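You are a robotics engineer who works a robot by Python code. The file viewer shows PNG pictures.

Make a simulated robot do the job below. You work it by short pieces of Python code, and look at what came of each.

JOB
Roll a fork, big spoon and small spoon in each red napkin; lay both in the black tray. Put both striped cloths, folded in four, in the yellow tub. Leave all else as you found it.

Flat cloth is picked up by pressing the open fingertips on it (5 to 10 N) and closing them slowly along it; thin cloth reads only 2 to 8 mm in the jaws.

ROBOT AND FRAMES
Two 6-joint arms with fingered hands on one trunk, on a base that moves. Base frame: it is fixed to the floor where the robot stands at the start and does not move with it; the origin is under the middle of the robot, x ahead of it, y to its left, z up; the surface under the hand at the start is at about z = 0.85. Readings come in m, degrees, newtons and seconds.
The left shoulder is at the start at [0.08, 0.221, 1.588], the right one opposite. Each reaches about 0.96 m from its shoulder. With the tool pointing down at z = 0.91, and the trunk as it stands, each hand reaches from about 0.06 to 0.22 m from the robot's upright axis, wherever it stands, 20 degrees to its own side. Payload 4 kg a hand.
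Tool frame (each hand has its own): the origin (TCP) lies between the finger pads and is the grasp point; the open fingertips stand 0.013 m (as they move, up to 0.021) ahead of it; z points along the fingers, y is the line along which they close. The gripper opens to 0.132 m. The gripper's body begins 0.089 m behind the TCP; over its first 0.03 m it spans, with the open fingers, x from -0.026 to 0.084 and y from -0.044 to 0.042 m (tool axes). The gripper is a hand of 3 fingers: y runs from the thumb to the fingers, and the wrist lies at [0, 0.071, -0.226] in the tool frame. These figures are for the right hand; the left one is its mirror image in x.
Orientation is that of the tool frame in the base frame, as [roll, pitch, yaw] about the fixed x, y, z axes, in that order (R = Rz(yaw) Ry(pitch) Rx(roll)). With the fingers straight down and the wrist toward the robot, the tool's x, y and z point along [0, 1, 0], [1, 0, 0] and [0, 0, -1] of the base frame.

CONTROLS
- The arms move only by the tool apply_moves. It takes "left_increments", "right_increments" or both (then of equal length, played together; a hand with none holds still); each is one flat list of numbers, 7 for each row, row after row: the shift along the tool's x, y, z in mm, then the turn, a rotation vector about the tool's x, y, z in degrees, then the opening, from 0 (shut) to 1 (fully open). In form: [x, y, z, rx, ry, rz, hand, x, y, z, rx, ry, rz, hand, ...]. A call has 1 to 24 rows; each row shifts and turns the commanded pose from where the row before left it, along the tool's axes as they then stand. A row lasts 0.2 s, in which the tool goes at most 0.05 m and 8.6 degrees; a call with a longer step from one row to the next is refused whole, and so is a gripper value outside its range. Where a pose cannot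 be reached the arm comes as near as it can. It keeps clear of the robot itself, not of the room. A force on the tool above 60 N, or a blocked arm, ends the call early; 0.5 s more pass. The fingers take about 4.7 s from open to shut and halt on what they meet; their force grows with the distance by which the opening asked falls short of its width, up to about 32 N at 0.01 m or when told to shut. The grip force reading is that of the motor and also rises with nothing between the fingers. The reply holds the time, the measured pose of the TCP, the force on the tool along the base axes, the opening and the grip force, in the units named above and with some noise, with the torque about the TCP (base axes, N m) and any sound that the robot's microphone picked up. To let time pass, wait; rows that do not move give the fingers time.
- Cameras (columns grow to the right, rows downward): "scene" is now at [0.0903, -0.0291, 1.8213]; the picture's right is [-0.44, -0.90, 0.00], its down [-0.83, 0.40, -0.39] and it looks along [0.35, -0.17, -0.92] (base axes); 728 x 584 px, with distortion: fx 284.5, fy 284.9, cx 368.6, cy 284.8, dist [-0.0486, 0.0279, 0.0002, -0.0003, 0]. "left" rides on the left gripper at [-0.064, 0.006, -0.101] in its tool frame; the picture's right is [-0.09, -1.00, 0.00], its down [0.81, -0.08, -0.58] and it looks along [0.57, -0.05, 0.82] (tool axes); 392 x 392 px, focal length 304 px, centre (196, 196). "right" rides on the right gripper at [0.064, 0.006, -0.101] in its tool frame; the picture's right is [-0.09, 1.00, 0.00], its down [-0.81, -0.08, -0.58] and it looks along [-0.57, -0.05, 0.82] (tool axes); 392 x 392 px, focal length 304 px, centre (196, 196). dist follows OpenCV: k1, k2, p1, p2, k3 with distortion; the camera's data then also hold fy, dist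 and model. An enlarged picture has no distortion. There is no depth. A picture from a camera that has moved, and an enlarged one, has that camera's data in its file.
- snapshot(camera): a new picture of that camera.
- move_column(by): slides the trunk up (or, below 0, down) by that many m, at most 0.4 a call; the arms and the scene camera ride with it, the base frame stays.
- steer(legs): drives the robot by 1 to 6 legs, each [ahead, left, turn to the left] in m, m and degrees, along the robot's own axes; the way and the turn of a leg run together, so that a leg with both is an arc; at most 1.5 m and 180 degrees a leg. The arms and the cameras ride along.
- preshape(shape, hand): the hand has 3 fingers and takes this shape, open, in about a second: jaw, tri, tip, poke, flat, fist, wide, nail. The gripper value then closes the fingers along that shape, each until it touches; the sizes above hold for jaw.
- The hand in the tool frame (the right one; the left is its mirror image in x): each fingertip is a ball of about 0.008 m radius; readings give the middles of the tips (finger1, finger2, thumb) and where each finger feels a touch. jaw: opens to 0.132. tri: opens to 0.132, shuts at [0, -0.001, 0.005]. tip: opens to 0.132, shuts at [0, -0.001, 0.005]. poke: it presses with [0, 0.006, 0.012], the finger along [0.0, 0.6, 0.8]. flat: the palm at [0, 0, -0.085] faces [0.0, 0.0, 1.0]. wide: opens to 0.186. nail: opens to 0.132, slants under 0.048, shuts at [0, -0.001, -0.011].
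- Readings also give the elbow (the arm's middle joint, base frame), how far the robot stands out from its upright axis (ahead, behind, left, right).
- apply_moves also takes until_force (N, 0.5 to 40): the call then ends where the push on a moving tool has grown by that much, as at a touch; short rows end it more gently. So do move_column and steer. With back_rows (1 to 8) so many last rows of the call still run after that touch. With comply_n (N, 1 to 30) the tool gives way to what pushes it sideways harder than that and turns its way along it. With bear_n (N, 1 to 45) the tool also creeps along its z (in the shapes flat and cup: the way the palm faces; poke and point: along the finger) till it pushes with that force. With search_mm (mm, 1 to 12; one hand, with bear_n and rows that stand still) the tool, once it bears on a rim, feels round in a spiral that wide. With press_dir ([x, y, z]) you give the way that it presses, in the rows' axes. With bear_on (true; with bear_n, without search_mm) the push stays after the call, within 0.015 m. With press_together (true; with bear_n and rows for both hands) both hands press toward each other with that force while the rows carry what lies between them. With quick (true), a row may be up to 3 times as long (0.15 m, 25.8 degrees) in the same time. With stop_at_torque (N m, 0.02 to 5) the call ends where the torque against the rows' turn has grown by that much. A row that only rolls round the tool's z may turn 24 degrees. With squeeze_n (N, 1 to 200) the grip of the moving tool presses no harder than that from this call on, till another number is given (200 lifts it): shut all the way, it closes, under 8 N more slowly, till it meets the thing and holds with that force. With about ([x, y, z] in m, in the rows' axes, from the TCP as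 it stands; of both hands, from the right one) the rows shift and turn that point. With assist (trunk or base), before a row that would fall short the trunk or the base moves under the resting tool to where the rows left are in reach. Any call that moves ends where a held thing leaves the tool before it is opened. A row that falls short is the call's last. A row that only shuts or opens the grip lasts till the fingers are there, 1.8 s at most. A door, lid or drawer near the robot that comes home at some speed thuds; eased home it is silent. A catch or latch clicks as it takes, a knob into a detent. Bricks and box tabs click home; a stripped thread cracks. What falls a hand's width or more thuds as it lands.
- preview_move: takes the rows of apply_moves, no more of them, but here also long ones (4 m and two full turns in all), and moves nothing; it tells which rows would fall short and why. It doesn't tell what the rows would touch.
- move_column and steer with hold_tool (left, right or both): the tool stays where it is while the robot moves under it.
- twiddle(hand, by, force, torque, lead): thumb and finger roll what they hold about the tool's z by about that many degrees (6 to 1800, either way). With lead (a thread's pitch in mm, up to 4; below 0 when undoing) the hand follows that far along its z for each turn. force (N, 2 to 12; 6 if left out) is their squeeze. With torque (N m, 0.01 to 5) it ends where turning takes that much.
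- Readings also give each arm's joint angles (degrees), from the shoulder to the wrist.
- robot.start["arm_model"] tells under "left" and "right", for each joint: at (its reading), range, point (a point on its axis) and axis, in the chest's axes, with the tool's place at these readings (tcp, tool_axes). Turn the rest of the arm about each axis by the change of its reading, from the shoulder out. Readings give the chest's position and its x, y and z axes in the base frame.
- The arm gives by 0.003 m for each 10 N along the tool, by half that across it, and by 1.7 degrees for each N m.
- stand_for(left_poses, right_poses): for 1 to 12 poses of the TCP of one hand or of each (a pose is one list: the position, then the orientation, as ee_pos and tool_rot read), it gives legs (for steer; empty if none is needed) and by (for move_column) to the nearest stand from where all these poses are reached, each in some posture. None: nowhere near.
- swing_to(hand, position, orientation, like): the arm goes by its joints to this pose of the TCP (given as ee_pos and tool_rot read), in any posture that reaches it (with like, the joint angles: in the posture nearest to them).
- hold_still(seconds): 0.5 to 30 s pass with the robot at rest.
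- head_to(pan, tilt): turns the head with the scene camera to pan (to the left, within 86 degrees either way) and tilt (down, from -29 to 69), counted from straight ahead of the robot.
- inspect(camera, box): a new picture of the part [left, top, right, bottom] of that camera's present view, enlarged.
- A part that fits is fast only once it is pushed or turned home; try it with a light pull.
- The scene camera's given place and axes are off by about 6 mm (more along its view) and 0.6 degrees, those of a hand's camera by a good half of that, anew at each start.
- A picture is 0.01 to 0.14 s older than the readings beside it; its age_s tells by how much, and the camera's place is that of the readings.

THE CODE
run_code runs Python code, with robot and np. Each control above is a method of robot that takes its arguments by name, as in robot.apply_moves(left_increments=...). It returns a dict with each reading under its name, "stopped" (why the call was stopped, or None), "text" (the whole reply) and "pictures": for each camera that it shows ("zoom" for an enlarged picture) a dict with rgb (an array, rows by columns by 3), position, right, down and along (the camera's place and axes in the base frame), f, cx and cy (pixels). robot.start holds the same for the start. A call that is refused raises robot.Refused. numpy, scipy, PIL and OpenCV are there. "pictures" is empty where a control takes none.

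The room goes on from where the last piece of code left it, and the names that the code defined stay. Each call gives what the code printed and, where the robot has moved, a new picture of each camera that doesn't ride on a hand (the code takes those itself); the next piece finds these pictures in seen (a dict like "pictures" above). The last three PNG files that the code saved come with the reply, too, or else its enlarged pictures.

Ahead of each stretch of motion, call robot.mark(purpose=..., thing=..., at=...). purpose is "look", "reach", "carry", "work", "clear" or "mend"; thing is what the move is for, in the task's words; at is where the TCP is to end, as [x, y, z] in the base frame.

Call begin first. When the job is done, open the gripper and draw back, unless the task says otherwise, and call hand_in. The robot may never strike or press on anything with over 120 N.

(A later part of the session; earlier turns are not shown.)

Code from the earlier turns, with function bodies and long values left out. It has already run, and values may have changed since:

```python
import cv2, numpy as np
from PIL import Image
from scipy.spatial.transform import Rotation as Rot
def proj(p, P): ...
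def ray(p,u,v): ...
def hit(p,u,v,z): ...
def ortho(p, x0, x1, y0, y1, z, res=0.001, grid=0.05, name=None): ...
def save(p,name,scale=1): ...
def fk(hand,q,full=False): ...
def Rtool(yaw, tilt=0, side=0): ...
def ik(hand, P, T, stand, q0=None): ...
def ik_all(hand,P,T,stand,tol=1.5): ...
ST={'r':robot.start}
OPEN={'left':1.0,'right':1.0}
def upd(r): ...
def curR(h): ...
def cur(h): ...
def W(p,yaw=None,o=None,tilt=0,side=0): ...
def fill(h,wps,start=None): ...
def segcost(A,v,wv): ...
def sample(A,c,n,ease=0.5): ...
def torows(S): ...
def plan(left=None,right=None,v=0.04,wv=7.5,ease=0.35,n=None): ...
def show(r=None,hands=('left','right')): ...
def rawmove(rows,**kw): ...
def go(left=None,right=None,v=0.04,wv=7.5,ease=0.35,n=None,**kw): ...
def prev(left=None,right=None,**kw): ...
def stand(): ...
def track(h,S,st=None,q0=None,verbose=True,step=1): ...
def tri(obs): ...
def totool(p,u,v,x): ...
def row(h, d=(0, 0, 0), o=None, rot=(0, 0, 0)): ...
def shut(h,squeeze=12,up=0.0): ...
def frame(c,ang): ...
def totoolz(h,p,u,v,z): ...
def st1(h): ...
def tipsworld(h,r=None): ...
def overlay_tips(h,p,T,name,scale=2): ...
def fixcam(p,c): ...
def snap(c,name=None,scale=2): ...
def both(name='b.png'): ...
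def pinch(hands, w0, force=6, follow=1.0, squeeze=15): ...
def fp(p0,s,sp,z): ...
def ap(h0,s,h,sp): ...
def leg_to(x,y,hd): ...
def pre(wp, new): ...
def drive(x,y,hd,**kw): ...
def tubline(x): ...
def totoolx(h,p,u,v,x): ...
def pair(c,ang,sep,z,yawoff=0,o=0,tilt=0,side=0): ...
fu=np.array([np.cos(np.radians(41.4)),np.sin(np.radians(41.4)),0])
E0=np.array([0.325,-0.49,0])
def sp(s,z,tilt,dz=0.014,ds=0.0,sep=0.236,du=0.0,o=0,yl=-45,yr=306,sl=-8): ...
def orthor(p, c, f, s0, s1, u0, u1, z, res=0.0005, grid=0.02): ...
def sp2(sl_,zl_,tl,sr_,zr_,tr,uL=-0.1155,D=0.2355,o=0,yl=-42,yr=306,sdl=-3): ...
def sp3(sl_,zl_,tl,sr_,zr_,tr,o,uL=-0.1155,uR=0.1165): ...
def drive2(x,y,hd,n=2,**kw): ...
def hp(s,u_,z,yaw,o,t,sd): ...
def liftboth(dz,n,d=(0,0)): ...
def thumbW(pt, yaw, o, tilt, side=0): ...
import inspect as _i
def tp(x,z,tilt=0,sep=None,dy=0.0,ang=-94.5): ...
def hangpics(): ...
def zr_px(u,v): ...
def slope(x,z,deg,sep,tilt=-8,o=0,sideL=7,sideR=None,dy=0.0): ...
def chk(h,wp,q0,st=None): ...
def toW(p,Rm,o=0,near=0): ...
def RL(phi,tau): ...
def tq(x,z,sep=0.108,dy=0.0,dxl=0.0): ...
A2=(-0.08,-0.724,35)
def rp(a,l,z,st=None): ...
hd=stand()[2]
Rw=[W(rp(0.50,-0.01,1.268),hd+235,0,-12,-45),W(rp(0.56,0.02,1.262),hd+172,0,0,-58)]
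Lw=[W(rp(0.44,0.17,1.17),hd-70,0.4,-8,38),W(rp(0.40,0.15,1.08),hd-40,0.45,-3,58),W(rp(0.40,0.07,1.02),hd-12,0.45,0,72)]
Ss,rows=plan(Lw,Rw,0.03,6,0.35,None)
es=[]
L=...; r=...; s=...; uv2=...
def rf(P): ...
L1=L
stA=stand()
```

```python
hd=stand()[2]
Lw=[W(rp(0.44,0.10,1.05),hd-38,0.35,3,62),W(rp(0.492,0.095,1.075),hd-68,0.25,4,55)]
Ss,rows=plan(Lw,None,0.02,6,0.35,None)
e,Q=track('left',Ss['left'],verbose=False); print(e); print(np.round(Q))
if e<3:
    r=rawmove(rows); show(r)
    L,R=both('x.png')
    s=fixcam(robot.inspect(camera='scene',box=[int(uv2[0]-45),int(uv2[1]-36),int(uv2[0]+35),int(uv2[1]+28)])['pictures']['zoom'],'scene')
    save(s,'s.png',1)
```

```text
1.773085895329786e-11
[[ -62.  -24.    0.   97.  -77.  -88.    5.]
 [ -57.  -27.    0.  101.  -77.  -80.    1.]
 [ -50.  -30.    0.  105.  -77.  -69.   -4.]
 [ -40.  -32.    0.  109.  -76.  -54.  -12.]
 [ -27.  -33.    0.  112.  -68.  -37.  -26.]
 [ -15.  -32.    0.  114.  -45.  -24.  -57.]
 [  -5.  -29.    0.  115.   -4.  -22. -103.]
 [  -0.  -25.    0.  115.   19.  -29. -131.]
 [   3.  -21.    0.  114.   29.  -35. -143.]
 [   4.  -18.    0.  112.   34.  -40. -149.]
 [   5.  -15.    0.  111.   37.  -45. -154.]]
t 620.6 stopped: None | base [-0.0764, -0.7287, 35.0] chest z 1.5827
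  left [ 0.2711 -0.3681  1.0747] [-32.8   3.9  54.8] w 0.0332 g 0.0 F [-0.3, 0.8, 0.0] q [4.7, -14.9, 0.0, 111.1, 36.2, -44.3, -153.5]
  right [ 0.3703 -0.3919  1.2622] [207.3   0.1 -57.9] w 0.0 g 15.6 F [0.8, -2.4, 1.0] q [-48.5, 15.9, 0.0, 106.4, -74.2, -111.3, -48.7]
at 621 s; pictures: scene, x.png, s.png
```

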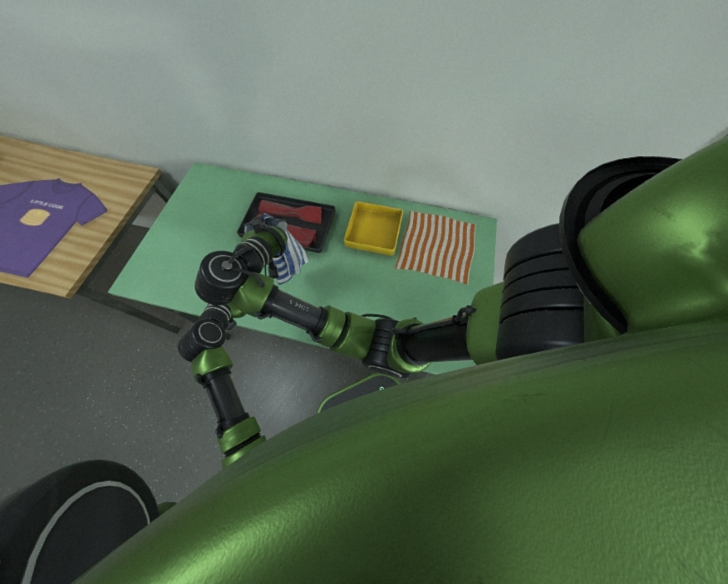

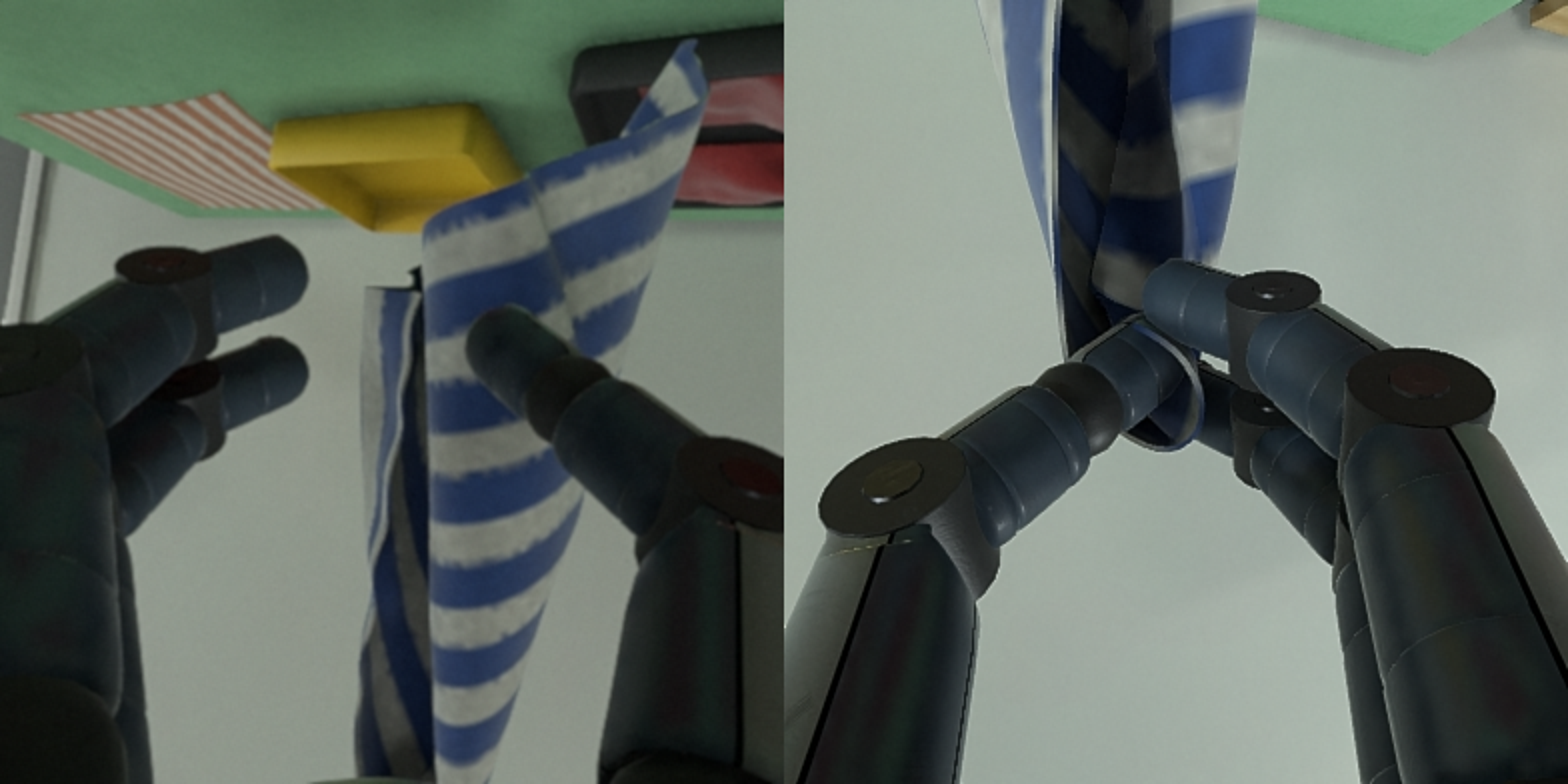

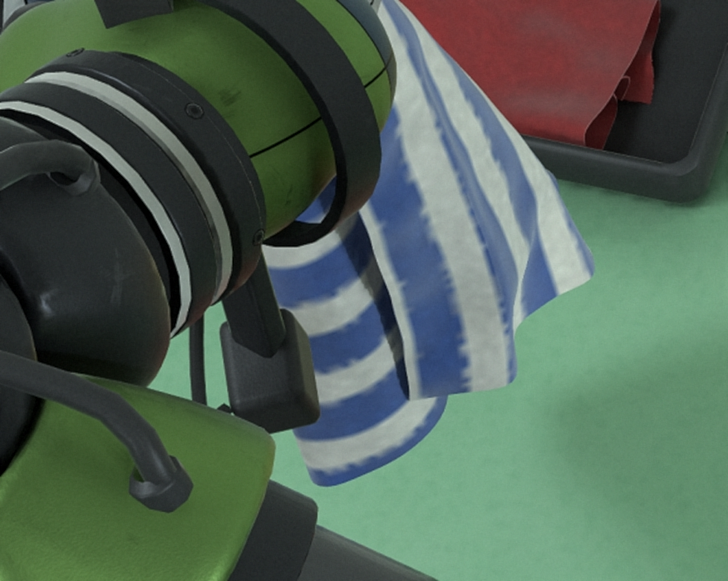

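```python
XA,res=tri([(L1,374/2,342/2),(L,415/2,291/2)]); print(rf(XA),res)
X2,res=tri([(L1,297/2,326/2),(L,364/2,287/2)]); print(rf(X2),res)
for a in ((360,385),(345,440),(335,490)):
    best=min(((np.abs(np.array(tri([(L1,a[0]/2,a[1]/2),(L,b[0]/2,b[1]/2)])[1])).sum(),b) for b in [(413,310),(409,335),(405,360),(402,390),(400,420),(396,450),(391,480),(386,520),(378,550),(372,580)]))
    print(a,best,rf(tri([(L1,a[0]/2,a[1]/2),(L,best[1][0]/2,best[1][1]/2)])[0]))
print('cam',rf(L['position']))
for v in (300,380,460):
    d=ray(L,426/2,v/2); print([rf(L['position']+d/np.linalg.norm(d)*t) for t in (0.13,0.16,0.19)])
c=cur('left'); Rm=curR('left'); print([rf(c[:3]+Rm@np.array(t)) for t in ST['r']['left_fingertips']])
```

```text
[0.5223 0.0426 1.0502] [array([-0.9,  2. ]), array([ 1.5, -2.6])]
[0.5181 0.011  1.0467] [array([-0.8,  2. ]), array([ 1.3, -2.2])]
(360, 385) (np.float64(5.4), (409, 335)) [0.5226 0.0392 1.0662]
(345, 440) (np.float64(6.700000000000001), (400, 420)) [0.5262 0.0335 1.0928]
(335, 490) (np.float64(4.4), (386, 520)) [0.5301 0.0289 1.1231]
cam [0.4417 0.2059 1.0841]
[array([0.5003, 0.0918, 1.063 ]), array([0.5138, 0.0655, 1.0581]), array([0.5274, 0.0392, 1.0533])]
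[array([0.5032, 0.0915, 1.0797]), array([0.5174, 0.0651, 1.0786]), array([0.5316, 0.0387, 1.0776])]
[array([0.5051, 0.0931, 1.0965]), array([0.5197, 0.0671, 1.0993]), array([0.5343, 0.041 , 1.1022])]
[array([0.4672, 0.0891, 1.0635]), array([0.4742, 0.0769, 1.0833]), array([0.5158, 0.1032, 1.0707])]
at 621 s; pictures: none, as the robot has not moved
```

```python
robot.mark(purpose='mend',thing='blue striped cloth: take the second corner',at=list(rp(0.525,0.025,1.068)))
Lw=[thumbW(rp(0.515,0.072,1.07),hd-70,0.2,4,55),thumbW(rp(0.530,0.050,1.068),hd-72,0.17,4,55)]
r=go(left=Lw,v=0.01); show(r)
L,R=both('x.png')
zl=fixcam(robot.inspect(camera='left',box=[120,90,320,290])['pictures']['zoom'],'left'); save(zl,'z.png',2)
```

```text
t 622.9 stopped: None | base [-0.0764, -0.7287, 35.0] chest z 1.5827
  left [ 0.3148 -0.3979  1.0714] [-37.    4.5  55. ] w 0.0236 g 0.1 F [-0.1, 0.9, 0.8] q [-3.0, -10.3, 0.0, 106.6, 32.8, -42.7, -148.8]
  right [ 0.3704 -0.392   1.2622] [207.3   0.1 -57.9] w 0.0 g 14.9 F [0.5, -2.3, 1.5] q [-48.5, 15.9, 0.0, 106.4, -74.2, -111.3, -48.7]
at 624 s; pictures: scene, x.png, z.png
```

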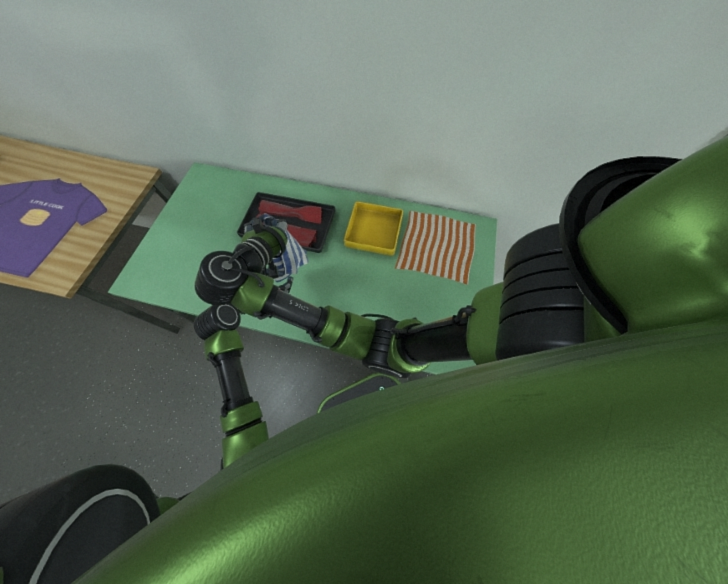

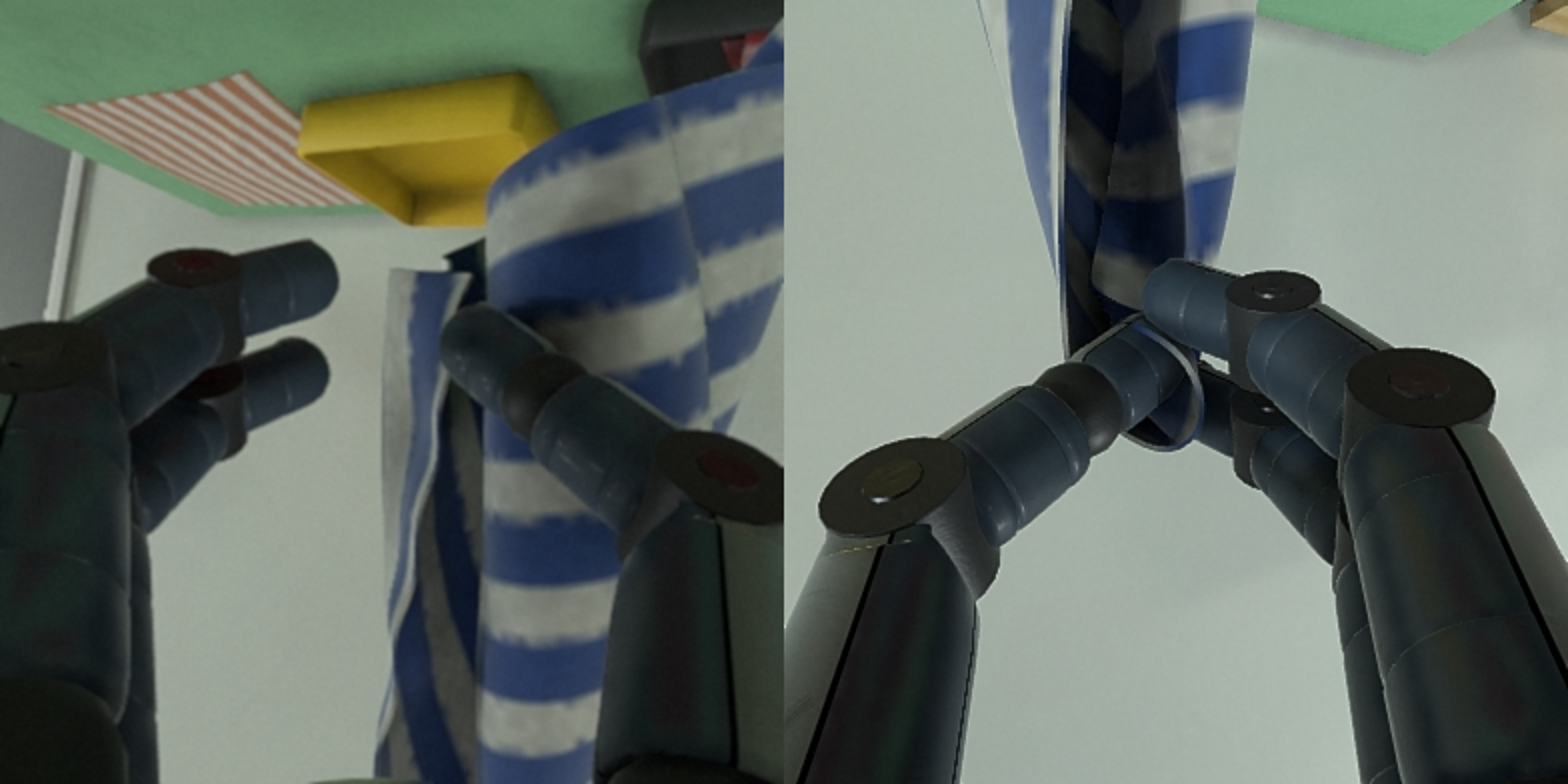

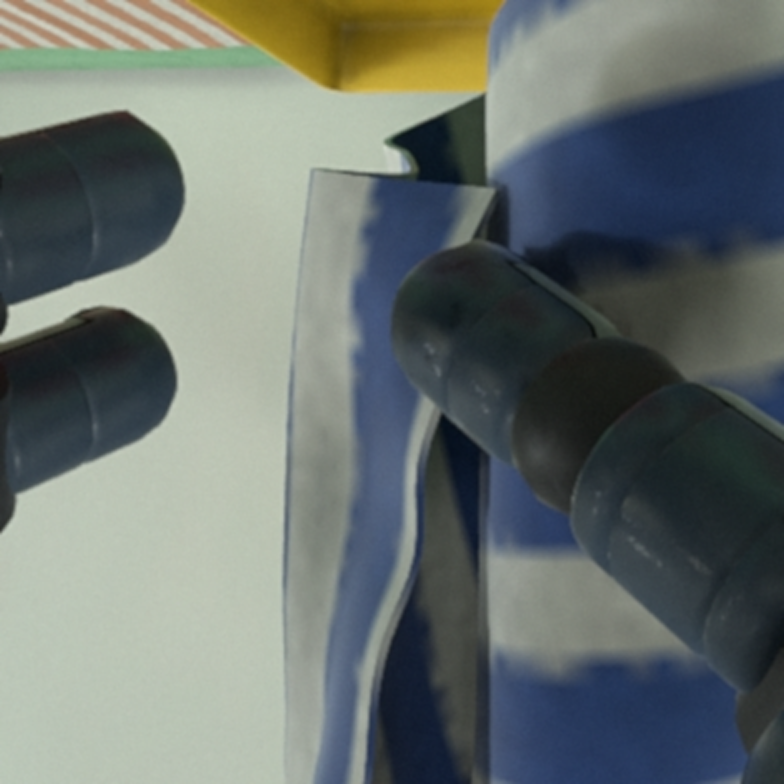

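```python
o=OPEN['left']
rows=np.array([[0,-4,-1,0,0,0,o],[0,-5,0,0,0,0,o],[0,-3,4,0,0,0,o],[0,0,6,0,0,0,o],[0,1,6,0,0,0,o],[0,1,5,0,0,0,o]],float)
r=rawmove({'left':rows}); show(r,('left',))
robot.hold_still(seconds=0.5)
L,R=both('x.png')
zl=fixcam(robot.inspect(camera='left',box=[120,90,320,290])['pictures']['zoom'],'left'); save(zl,'z.png',2)
```

```text
t 626.6 stopped: None | base [-0.0764, -0.7287, 35.0] chest z 1.5827
  left [ 0.3333 -0.4007  1.0595] [-37.    4.4  55. ] w 0.0229 g 0.0 F [0.2, 1.4, 0.5] q [-5.1, -8.0, 0.0, 102.5, 31.8, -40.0, -147.6]
at 628 s; pictures: scene, x.png, z.png
```

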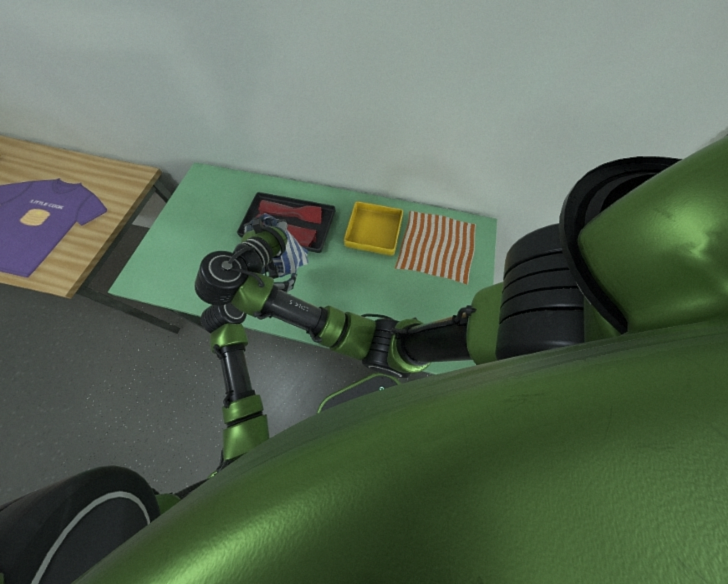

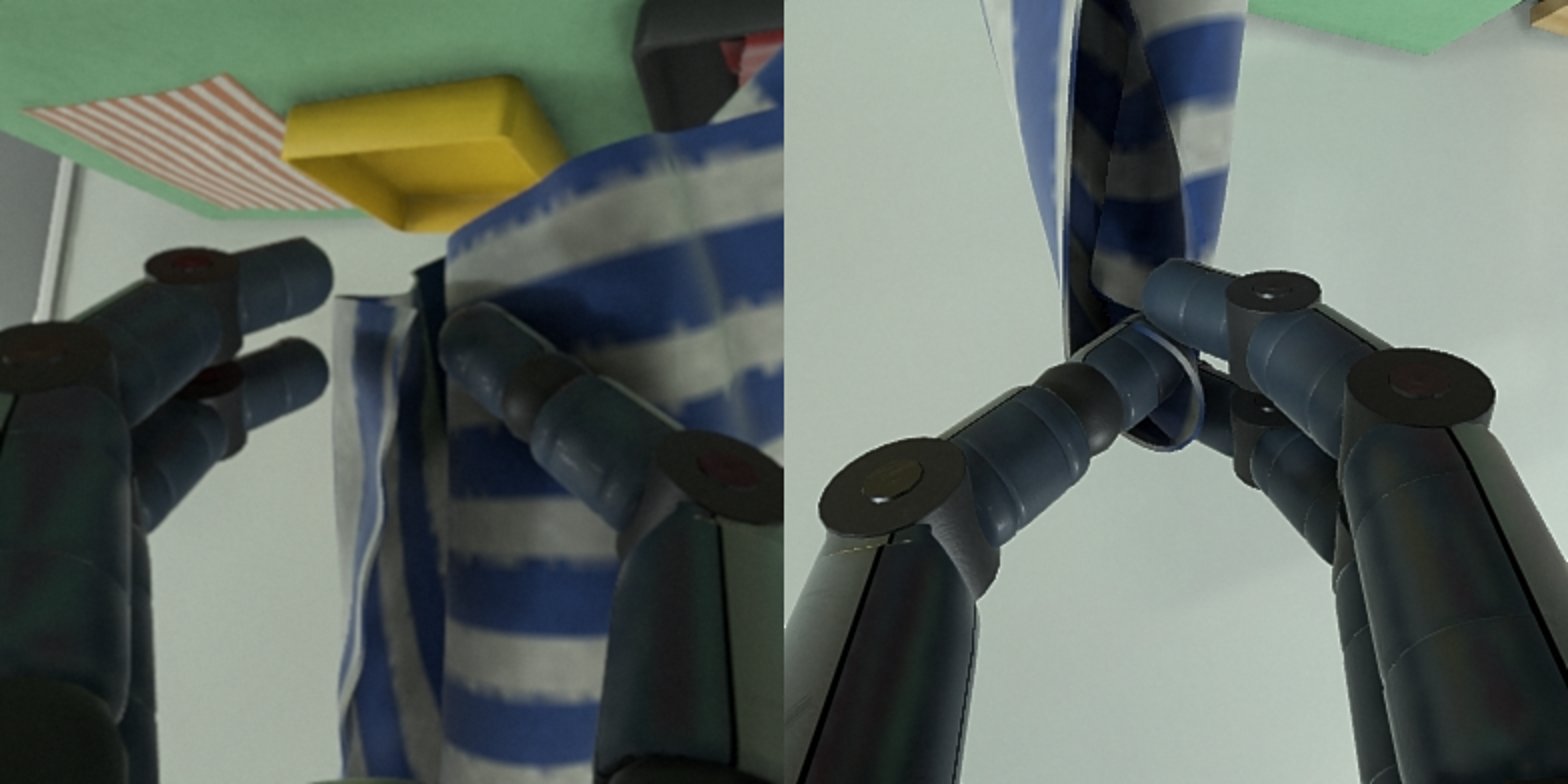

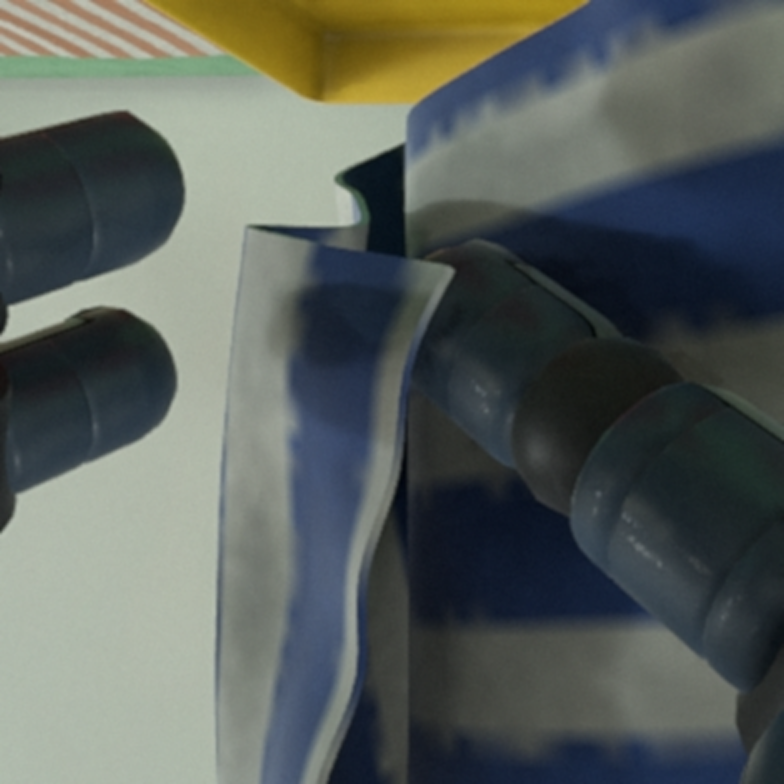

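```python
rows=np.array([[5,1,3,0,0,0,o],[5,1,5,0,0,0,o*0.8],[2,1,4,0,0,0,o*0.4],[0,0,0,0,0,0,0],[0,0,0,0,0,0,0]],float)
r=rawmove({'left':rows},squeeze_n=15); show(r,('left',)); st1('left')
L,R=both('x.png')
```

```text
t 630.3 stopped: None | base [-0.0764, -0.7287, 35.0] chest z 1.5827
  left [ 0.3451 -0.4133  1.0626] [-37.    4.4  55. ] w 0.0 g 15.3 F [0.0, 1.1, 0.2] q [-8.0, -7.4, 0.0, 102.4, 28.2, -39.0, -143.3]
[0.3451, -0.4133, 1.0626] w 0.0 g 15.3 F [0.0, 1.1, 0.2] touch None tips [[-0.0123, 0.0039, 0.0064], [0.0114, 0.0049, 0.0058], [-0.0002, -0.006, 0.0052]]
at 631 s; pictures: scene, x.png
```

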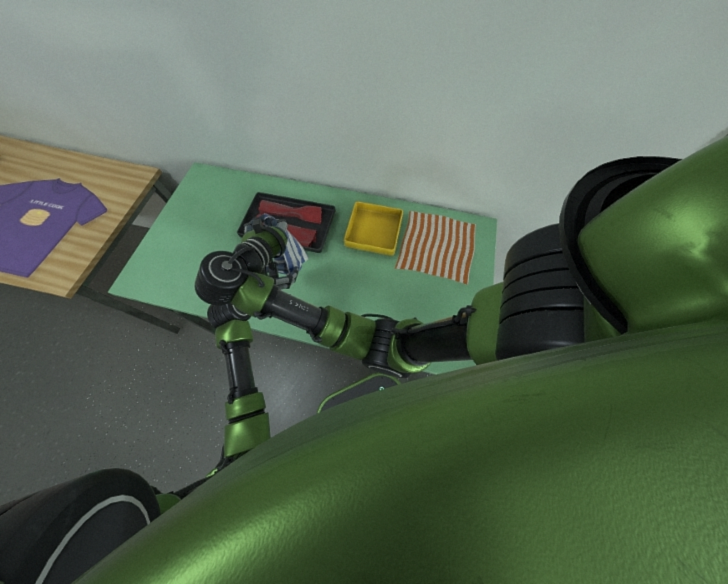

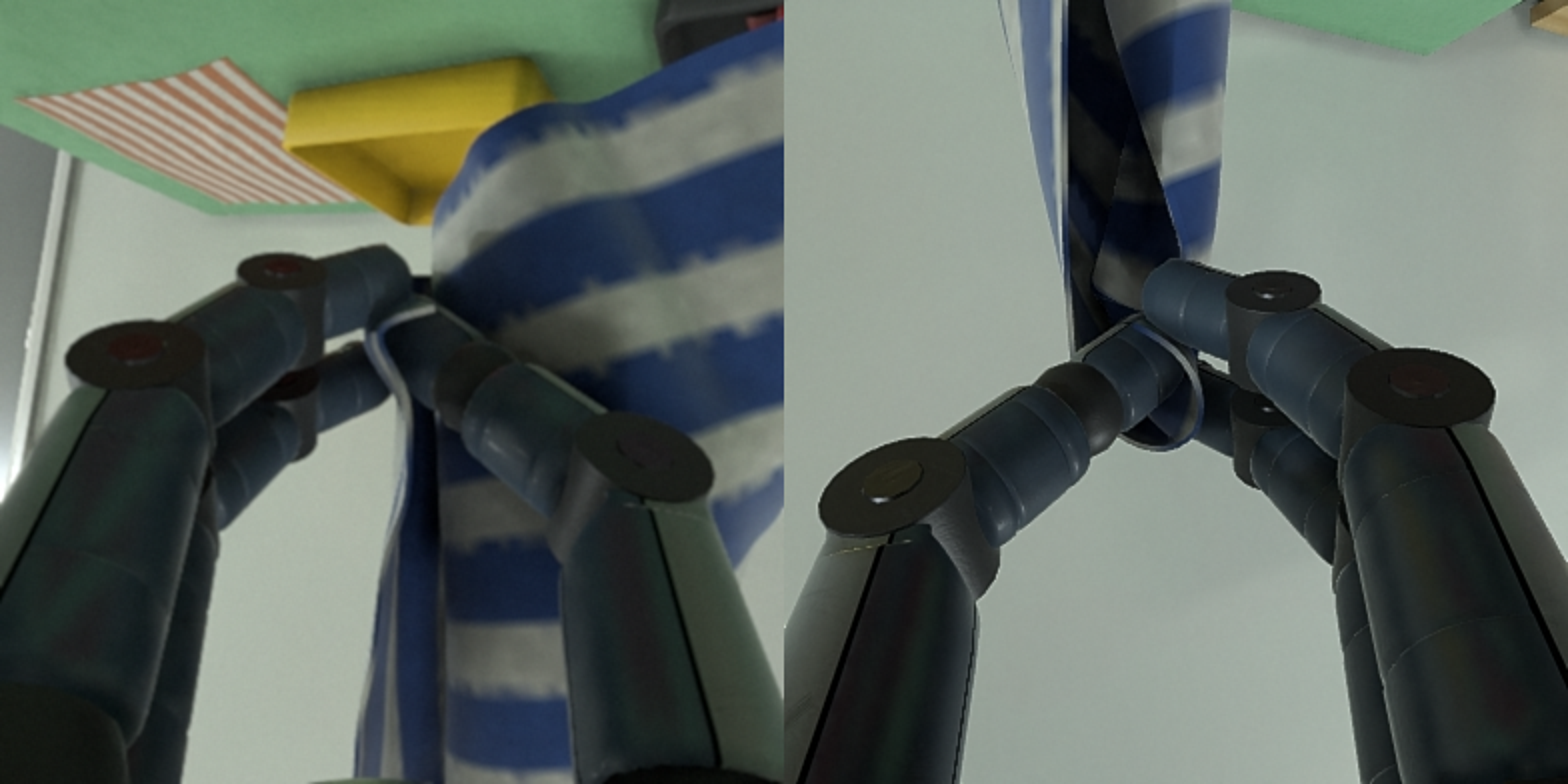

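```python
from scipy.spatial.transform import Slerp
def rows_from(Ps,Rs,os):
    rows=[]
    for i in range(1,len(Ps)):
        rows.append(np.r_[Rs[i-1].T@(Ps[i]-Ps[i-1])*1000,np.degrees(Rot.from_matrix(Rs[i-1].T@Rs[i]).as_rotvec()),os[i]])
    return np.array(rows)
def ease(n,a=0.35):
    t=np.arange(n+1)/n; return t-a*np.sin(2*np.pi*t)/(2*np.pi)
def trackR(h,Ps,Rs):
    q=np.array(ST['r'][h+'_joint angles'],float); Q=[]; w=0
    for p,Rm in zip(Ps,Rs):
        q,e=ik(h,p,Rm,stand(),q); Q.append(q); w=max(w,e)
    return w,np.array(Q)
n=30; tt=ease(n,0.15)
Rr0=curR('right'); pr0=cur('right')[:3]; pr1=rp(0.56,-0.10,1.19)
Rend=Rtool(hd-52,-45,-25)
Rroll=Rr0@Rot.from_euler('z',225,degrees=True).as_matrix()
dv=Rot.from_matrix(Rend@Rroll.T).as_rotvec(); print(np.degrees(dv))
RsR=[Rot.from_rotvec(dv*t**3).as_matrix()@Rr0@Rot.from_euler('z',225*t,degrees=True).as_matrix() for t in tt]
PsR=[pr0+(pr1-pr0)*min(1,1.15*t) for t in tt]
e,Q=trackR('right',PsR,RsR); print(e); print(np.round(Q[::3]))
Lw=[W(rp(0.50,0.06,1.075),hd-72,0,0,50),W(rp(0.51,0.11,1.12),hd-76,0,-12,38),W(rp(0.55,0.12,1.19),hd-80,0,-35,22)]
Ss,rowsL=plan(Lw,None,0.02,6,0.15,n)
e,Q=track('left',Ss['left'],verbose=False); print(e); print(np.round(Q[::6]))
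rowsR=rows_from(PsR,RsR,[0]*(n+1)); print(np.linalg.norm(rowsR[:,3:6],axis=1).max(),len(rowsL['left']),Ss['left'].shape)
print(np.round(np.linalg.norm(Ss['left'][-n:,:3]-np.array(PsR)[1:],axis=1),3))
```

```text
[15.0731 52.7274 33.1325]
19.277201871683708
[[ -49.   16.    0.  106.  -74. -111.  -48.]
 [ -46.   15.    0.  109.  -63. -115.  -32.]
 [ -42.   12.    0.  113.  -49. -115.  -12.]
 [ -38.   10.    0.  117.  -31. -115.    9.]
 [ -31.    9.    0.  121.  -10. -115.   29.]
 [ -23.    6.    0.  124.   11. -107.   48.]
 [ -13.    2.    0.  125.   32.  -95.   63.]
 [  -4.   -1.    0.  122.   51.  -85.   75.]
 [   4.   -2.    0.  118.   67.  -78.   88.]
 [   8.   -0.    0.  112.   77.  -73.  106.]
 [  11.    2.    0.  106.   80.  -70.  128.]]
1.712434554088086e-11
[[  -8.   -8.    0.  102.   28.  -39. -144.]
 [  -4.  -12.    0.  109.   28.  -42. -149.]
 [  -1.  -13.    0.  115.   25.  -46. -154.]
 [  -0.  -13.    0.  122.   20.  -48. -161.]
 [  -4.  -13.    0.  126.   10.  -44. -162.]
 [ -10.  -12.    0.  128.   -4.  -38. -158.]]
9.391184752680754 30 (31, 7)
[0.2   0.199 0.197 0.196 0.195 0.194 0.193 0.192 0.191 0.191 0.191 0.191 0.192 0.193 0.196 0.198 0.2   0.203 0.206 0.209 0.212 0.215 0.218 0.221 0.224 0.225
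 0.224 0.223 0.222 0.22 ]
at 631 s; pictures: none, as the robot has not moved
```

```python
n=34; tt=ease(n,0.1)
Rend=Rtool(hd-72,-45,-18); RO=245
Rroll=Rr0@Rot.from_euler('z',RO,degrees=True).as_matrix()
dv=Rot.from_matrix(Rend@Rroll.T).as_rotvec(); print(np.degrees(dv))
lat=np.array([-np.sin(np.radians(hd)),np.cos(np.radians(hd)),0])
RsR=[Rot.from_rotvec(-lat*np.radians(12)*np.sin(np.pi*t**0.6)).as_matrix()@Rot.from_rotvec(dv*t**2).as_matrix()@Rr0@Rot.from_euler('z',RO*t,degrees=True).as_matrix() for t in tt]
pr1=rp(0.56,-0.105,1.19)
PsR=[pr0+(pr1-pr0)*np.sin(np.pi/2*t) for t in tt]
e,Q=trackR('right',PsR,RsR); print(e); print(np.round(Q[::4]),np.round(Q[-1]))
Ss,rowsL=plan(Lw,None,0.02,6,0.15,n)
rowsR=rows_from(PsR,RsR,[0]*(n+1)); mx=np.linalg.norm(rowsR[:,3:6],axis=1).max(); print(mx)
print(np.round(np.linalg.norm(Ss['left'][:,:3]-np.array(PsR),axis=1),3))
pv=robot.preview_move(left_increments=[round(float(x),4) for x in rowsL['left'][:24].ravel()],right_increments=[round(float(x),4) for x in rowsR[:24].ravel()]); print(pv['text'][:200])
if e<3 and mx<8.55 and pv['text'].startswith('every'):
    robot.mark(purpose='mend',thing='blue striped cloth: spread between the hands',at=list(pr1))
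    r=rawmove({'left':rowsL['left'],'right':rowsR}); show(r)
    robot.hold_still(seconds=0.8)
    L,R=both('x.png')
    uv2=proj(snap('scene'),rp(0.56,0.0,1.08))
    s=fixcam(robot.inspect(camera='scene',box=[int(uv2[0]-90),int(uv2[1]-72),int(uv2[0]+90),int(uv2[1]+72)])['pictures']['zoom'],'scene')
    save(s,'s.png',1)
```

```text
[12.6009 32.4124 23.3029]
1.63266772465234e-11
[[ -49.   16.    0.  106.  -74. -111.  -48.]
 [ -46.   11.    0.  110.  -61. -113.  -18.]
 [ -41.    7.    0.  117.  -41. -111.    6.]
 [ -32.    2.    0.  123.  -17. -103.   27.]
 [ -21.   -3.    0.  127.   10.  -91.   43.]
 [ -10.   -7.    0.  126.   36.  -78.   56.]
 [  -2.   -9.    0.  123.   57.  -67.   70.]
 [   1.  -10.    0.  120.   68.  -55.   90.]
 [   2.  -10.    0.  120.   66.  -44.  120.]] [  2. -10.   0. 120.  58. -41. 140.]
8.473766552271478
[0.202 0.2   0.198 0.196 0.194 0.193 0.192 0.192 0.192 0.192 0.192 0.193 0.194 0.195 0.197 0.2   0.203 0.206 0.209 0.212 0.214 0.217 0.219 0.221 0.223 0.225
 0.226 0.227 0.228 0.228 0.228 0.228 0.227 0.226 0.225]
every row is in reach
left fingertips at the last pose, as now bent (base frame): [[0.276, -0.326, 1.132], [0.288, -0.344, 1.144], [0.288, -0.328, 1.142]]
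right fingertips at the last pose, as now ben
t 640.0 stopped: None | base [-0.0764, -0.7287, 35.0] chest z 1.5827
  left [ 0.3044 -0.3145  1.1895] [-44.9 -35.3  22.2] w 0.0 g 15.2 F [-0.4, -0.7, 0.2] q [-9.3, -12.5, 0.0, 127.6, -3.5, -37.2, -158.4]
  right [ 0.4424 -0.4935  1.19  ] [-37.2 -45.1 -17.7] w 0.0 g 14.9 F [-0.1, -2.9, 0.3] q [1.9, -9.7, 0.0, 120.4, 57.4, -40.5, 140.2]
at 641 s; pictures: scene, x.png, s.png
```

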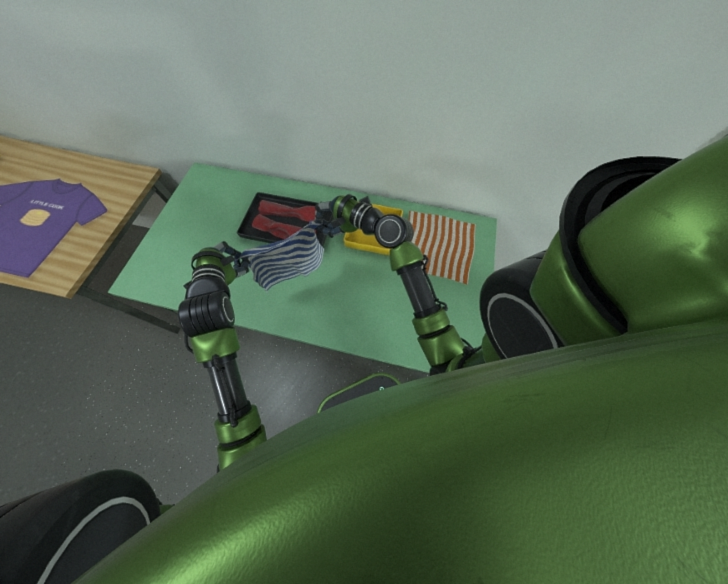

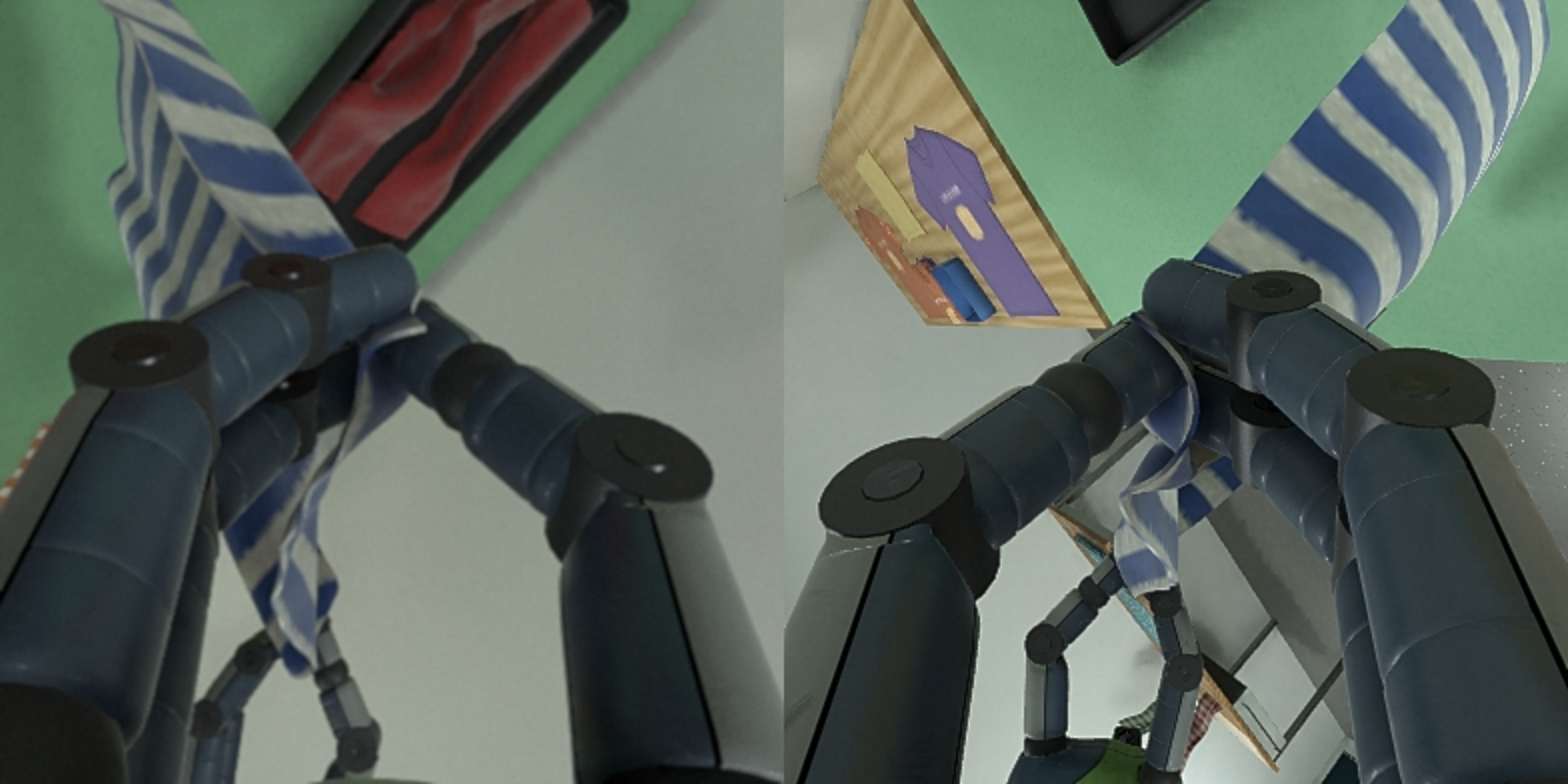

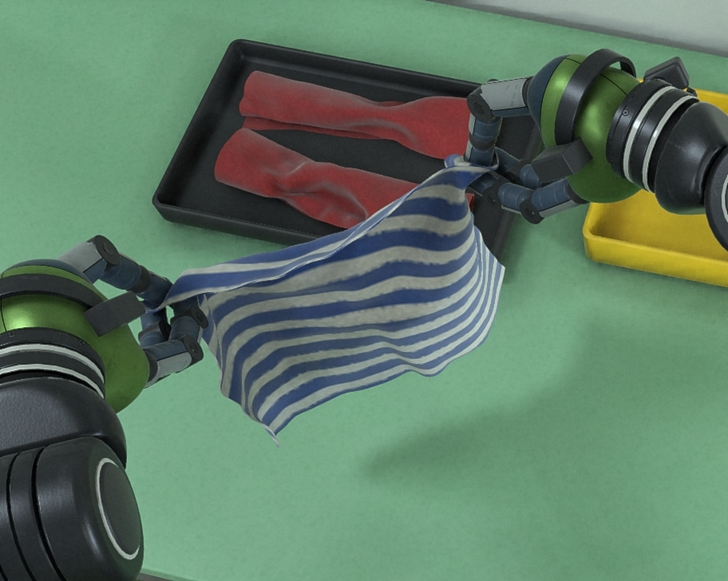

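```python
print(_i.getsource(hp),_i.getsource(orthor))
def hpair(s_,z,sep=0.254,t=-25,o=0,u0=0.0,sd=14,yl=-46,yr=-40):
    return hp(s_,u0-sep/2,z,yl,o,t,sd),hp(s_,u0+sep/2,z,yr,o,t,-sd)
for s_,z,t in ((0.05,1.15,-25),(-0.04,1.12,-20),(0.2,0.99,-10),(0.02,0.868,-25),(0.14,0.868,0),(-0.04,0.98,-25)):
    a,b=hpair(s_,z,t=t); print(s_,z,chk('left',a,ST['r']['left_joint angles']),chk('right',b,ST['r']['right_joint angles']))
```

```text
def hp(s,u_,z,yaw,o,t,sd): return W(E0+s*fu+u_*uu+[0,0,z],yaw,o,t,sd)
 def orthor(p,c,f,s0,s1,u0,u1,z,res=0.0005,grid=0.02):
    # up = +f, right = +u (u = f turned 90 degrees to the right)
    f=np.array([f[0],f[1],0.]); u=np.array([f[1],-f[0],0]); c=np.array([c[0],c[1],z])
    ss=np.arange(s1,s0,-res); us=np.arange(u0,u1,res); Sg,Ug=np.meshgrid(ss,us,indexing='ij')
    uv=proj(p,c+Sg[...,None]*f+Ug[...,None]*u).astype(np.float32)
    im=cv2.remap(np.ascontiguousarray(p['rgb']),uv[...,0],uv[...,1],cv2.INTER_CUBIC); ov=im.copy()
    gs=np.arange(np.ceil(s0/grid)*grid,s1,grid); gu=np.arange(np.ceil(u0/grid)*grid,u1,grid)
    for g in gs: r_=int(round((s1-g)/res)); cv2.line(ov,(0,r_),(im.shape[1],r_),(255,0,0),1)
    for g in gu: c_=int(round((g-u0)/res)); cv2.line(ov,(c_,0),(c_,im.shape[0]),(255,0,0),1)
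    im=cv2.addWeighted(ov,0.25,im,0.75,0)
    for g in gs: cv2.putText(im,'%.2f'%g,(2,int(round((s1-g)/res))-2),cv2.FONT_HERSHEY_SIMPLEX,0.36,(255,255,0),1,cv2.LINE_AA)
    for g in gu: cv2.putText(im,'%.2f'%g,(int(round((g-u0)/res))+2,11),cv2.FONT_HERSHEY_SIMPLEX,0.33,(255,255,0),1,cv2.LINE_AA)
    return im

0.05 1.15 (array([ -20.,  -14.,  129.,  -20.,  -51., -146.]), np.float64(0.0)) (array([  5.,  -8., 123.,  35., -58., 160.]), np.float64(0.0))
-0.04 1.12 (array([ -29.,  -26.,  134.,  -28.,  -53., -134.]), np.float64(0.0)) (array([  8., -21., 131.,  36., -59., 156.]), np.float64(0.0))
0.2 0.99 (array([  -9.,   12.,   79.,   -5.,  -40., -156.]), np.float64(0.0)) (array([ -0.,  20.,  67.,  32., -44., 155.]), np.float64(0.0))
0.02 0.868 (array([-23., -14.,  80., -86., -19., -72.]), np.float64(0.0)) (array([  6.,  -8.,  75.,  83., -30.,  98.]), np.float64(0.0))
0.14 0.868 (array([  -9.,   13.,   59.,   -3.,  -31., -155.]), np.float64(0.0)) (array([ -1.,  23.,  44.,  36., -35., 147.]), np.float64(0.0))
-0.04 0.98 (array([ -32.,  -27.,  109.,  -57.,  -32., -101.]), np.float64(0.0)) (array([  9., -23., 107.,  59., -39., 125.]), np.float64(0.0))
at 641 s; pictures: none, as the robot has not moved
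```

```python
a,b=hpair(0.02,1.15,sep=0.254,t=-22)
robot.mark(purpose='mend',thing='blue striped cloth: bring it over the table, taut',at=list(b[:3]))
r=go([a],[b],v=0.015); show(r)
robot.hold_still(seconds=0.8)
L,R=both('x.png')
uv2=proj(snap('scene'),rp(0.5,0.0,1.02))
s=fixcam(robot.inspect(camera='scene',box=[int(uv2[0]-90),int(uv2[1]-72),int(uv2[0]+90),int(uv2[1]+72)])['pictures']['zoom'],'scene')
save(s,'s.png',1)
```

```text
t 643.3 stopped: None | base [-0.0764, -0.7287, 35.0] chest z 1.5827
  left [ 0.2562 -0.3824  1.1498] [-46.1 -22.   13.7] w 0.0 g 15.1 F [1.6, -1.7, 0.1] q [-22.2, -16.4, 0.0, 132.2, -21.0, -55.6, -144.6]
  right [ 0.424  -0.5717  1.1495] [-39.9 -22.  -14.3] w 0.0 g 15.4 F [-1.3, -0.3, 0.1] q [5.5, -10.4, 0.0, 127.0, 33.3, -61.7, 161.5]
at 646 s; pictures: scene, x.png, s.png
```

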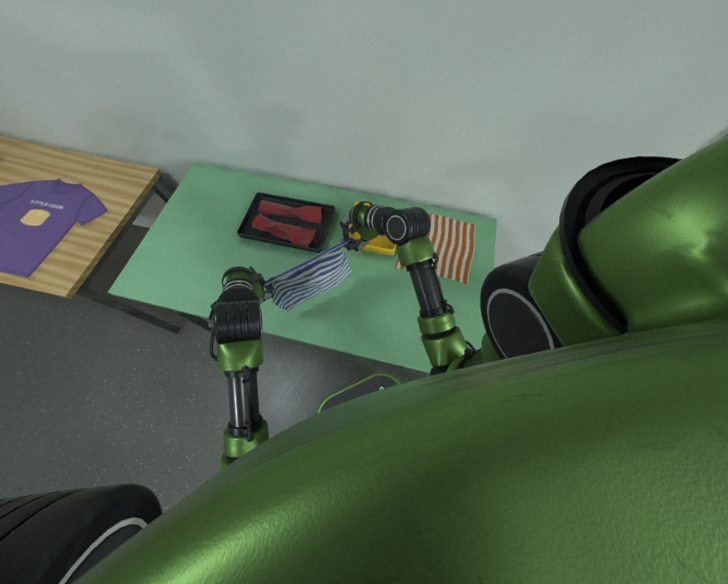

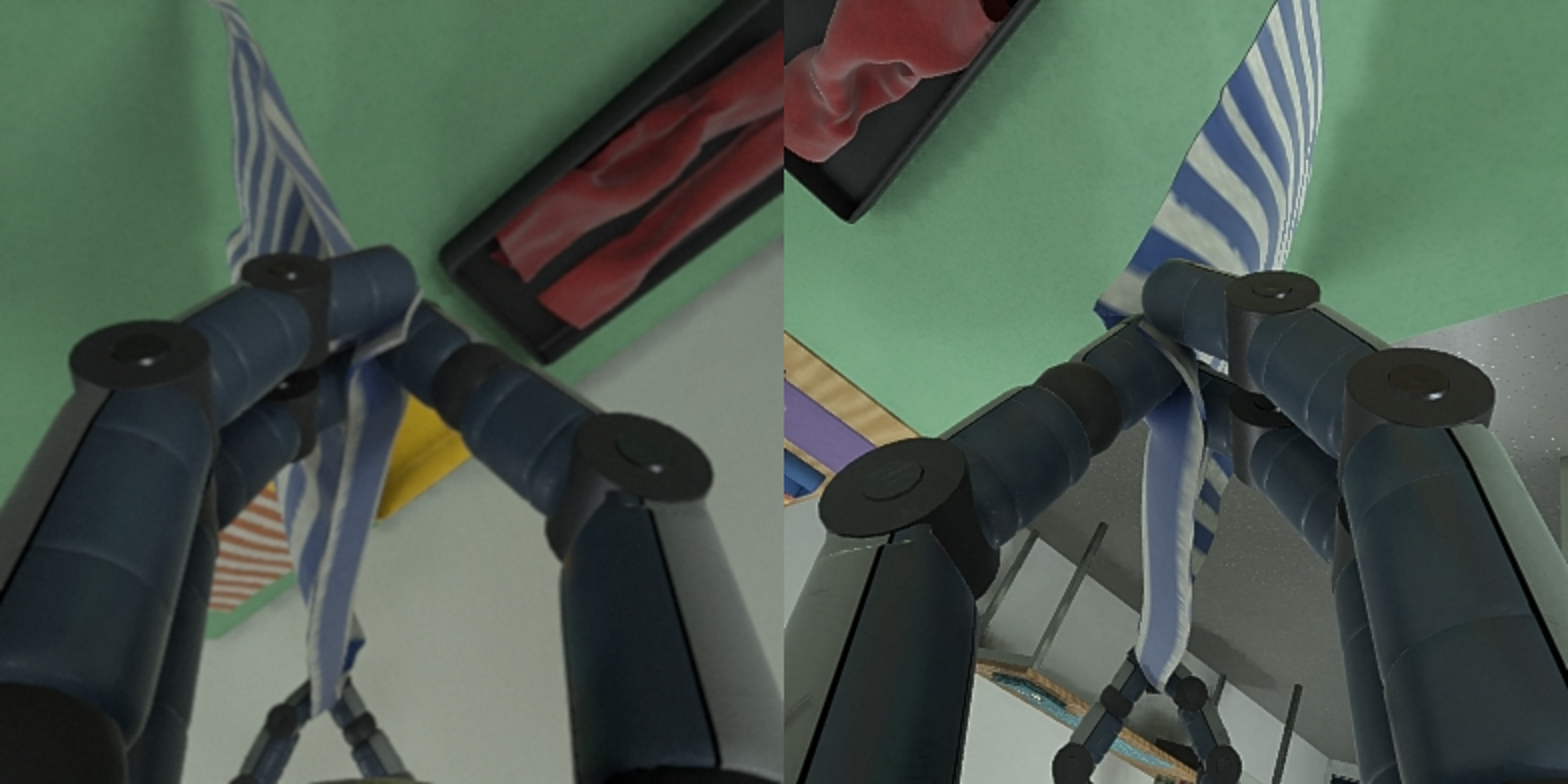

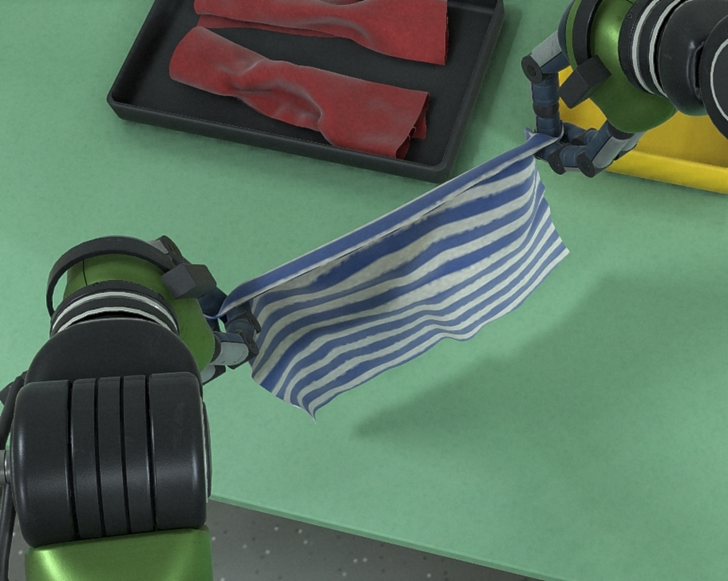

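```python
path=[(-0.025,1.138,-20),(-0.015,1.112,-18),(0.04,1.075,-14),(0.11,1.03,-10),(0.18,0.99,-8)]
ps=[hpair(s_,z,t=t) for s_,z,t in path]
Ss,rows=plan([p[0] for p in ps],[p[1] for p in ps],0.02,7,0.35,None)
es=[]
for h in Ss:
    e,Q=track(h,Ss[h],verbose=False); es.append(e); print(h,e,len(Q),np.round(Q[-1]))
if max(es)<3:
    robot.mark(purpose='mend',thing='blue striped cloth: lay the first half',at=list(ps[-1][1][:3]))
    r=rawmove(rows); show(r)
    L,R=both('x.png')
    uv2=proj(snap('scene'),np.array([0.385,-0.437,0.87]))
    s=fixcam(robot.inspect(camera='scene',box=[int(uv2[0]-75),int(uv2[1]-66),int(uv2[0]+75),int(uv2[1]+54)])['pictures']['zoom'],'scene')
    save(s,'s.png',1)
    Image.fromarray(orthor(s,E0,fu,-0.08,0.24,-0.2,0.2,0.854)).save('o.png')
```

```text
left 7.199005907634028e-12 17 [  -9.   10.    0.   82.   -4.  -43. -156.]
right 1.0035279029281477e-11 17 [ -0.  18.   0.  71.  30. -47. 158.]
t 649.5 stopped: None | base [-0.0764, -0.7287, 35.0] chest z 1.5827
  left [ 0.3759 -0.2763  0.989 ] [-46.2  -8.   14.2] w 0.0 g 15.5 F [0.6, -1.9, 0.4] q [-8.9, 9.9, 0.0, 82.7, -3.9, -42.8, -156.3]
  right [ 0.5441 -0.4667  0.9907] [-39.7  -8.2 -13.6] w 0.0 g 14.8 F [-2.3, 0.5, 0.0] q [-0.4, 17.7, 0.0, 72.4, 29.4, -47.8, 157.6]
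at 650 s; pictures: scene, x.png, s.png, o.png
```

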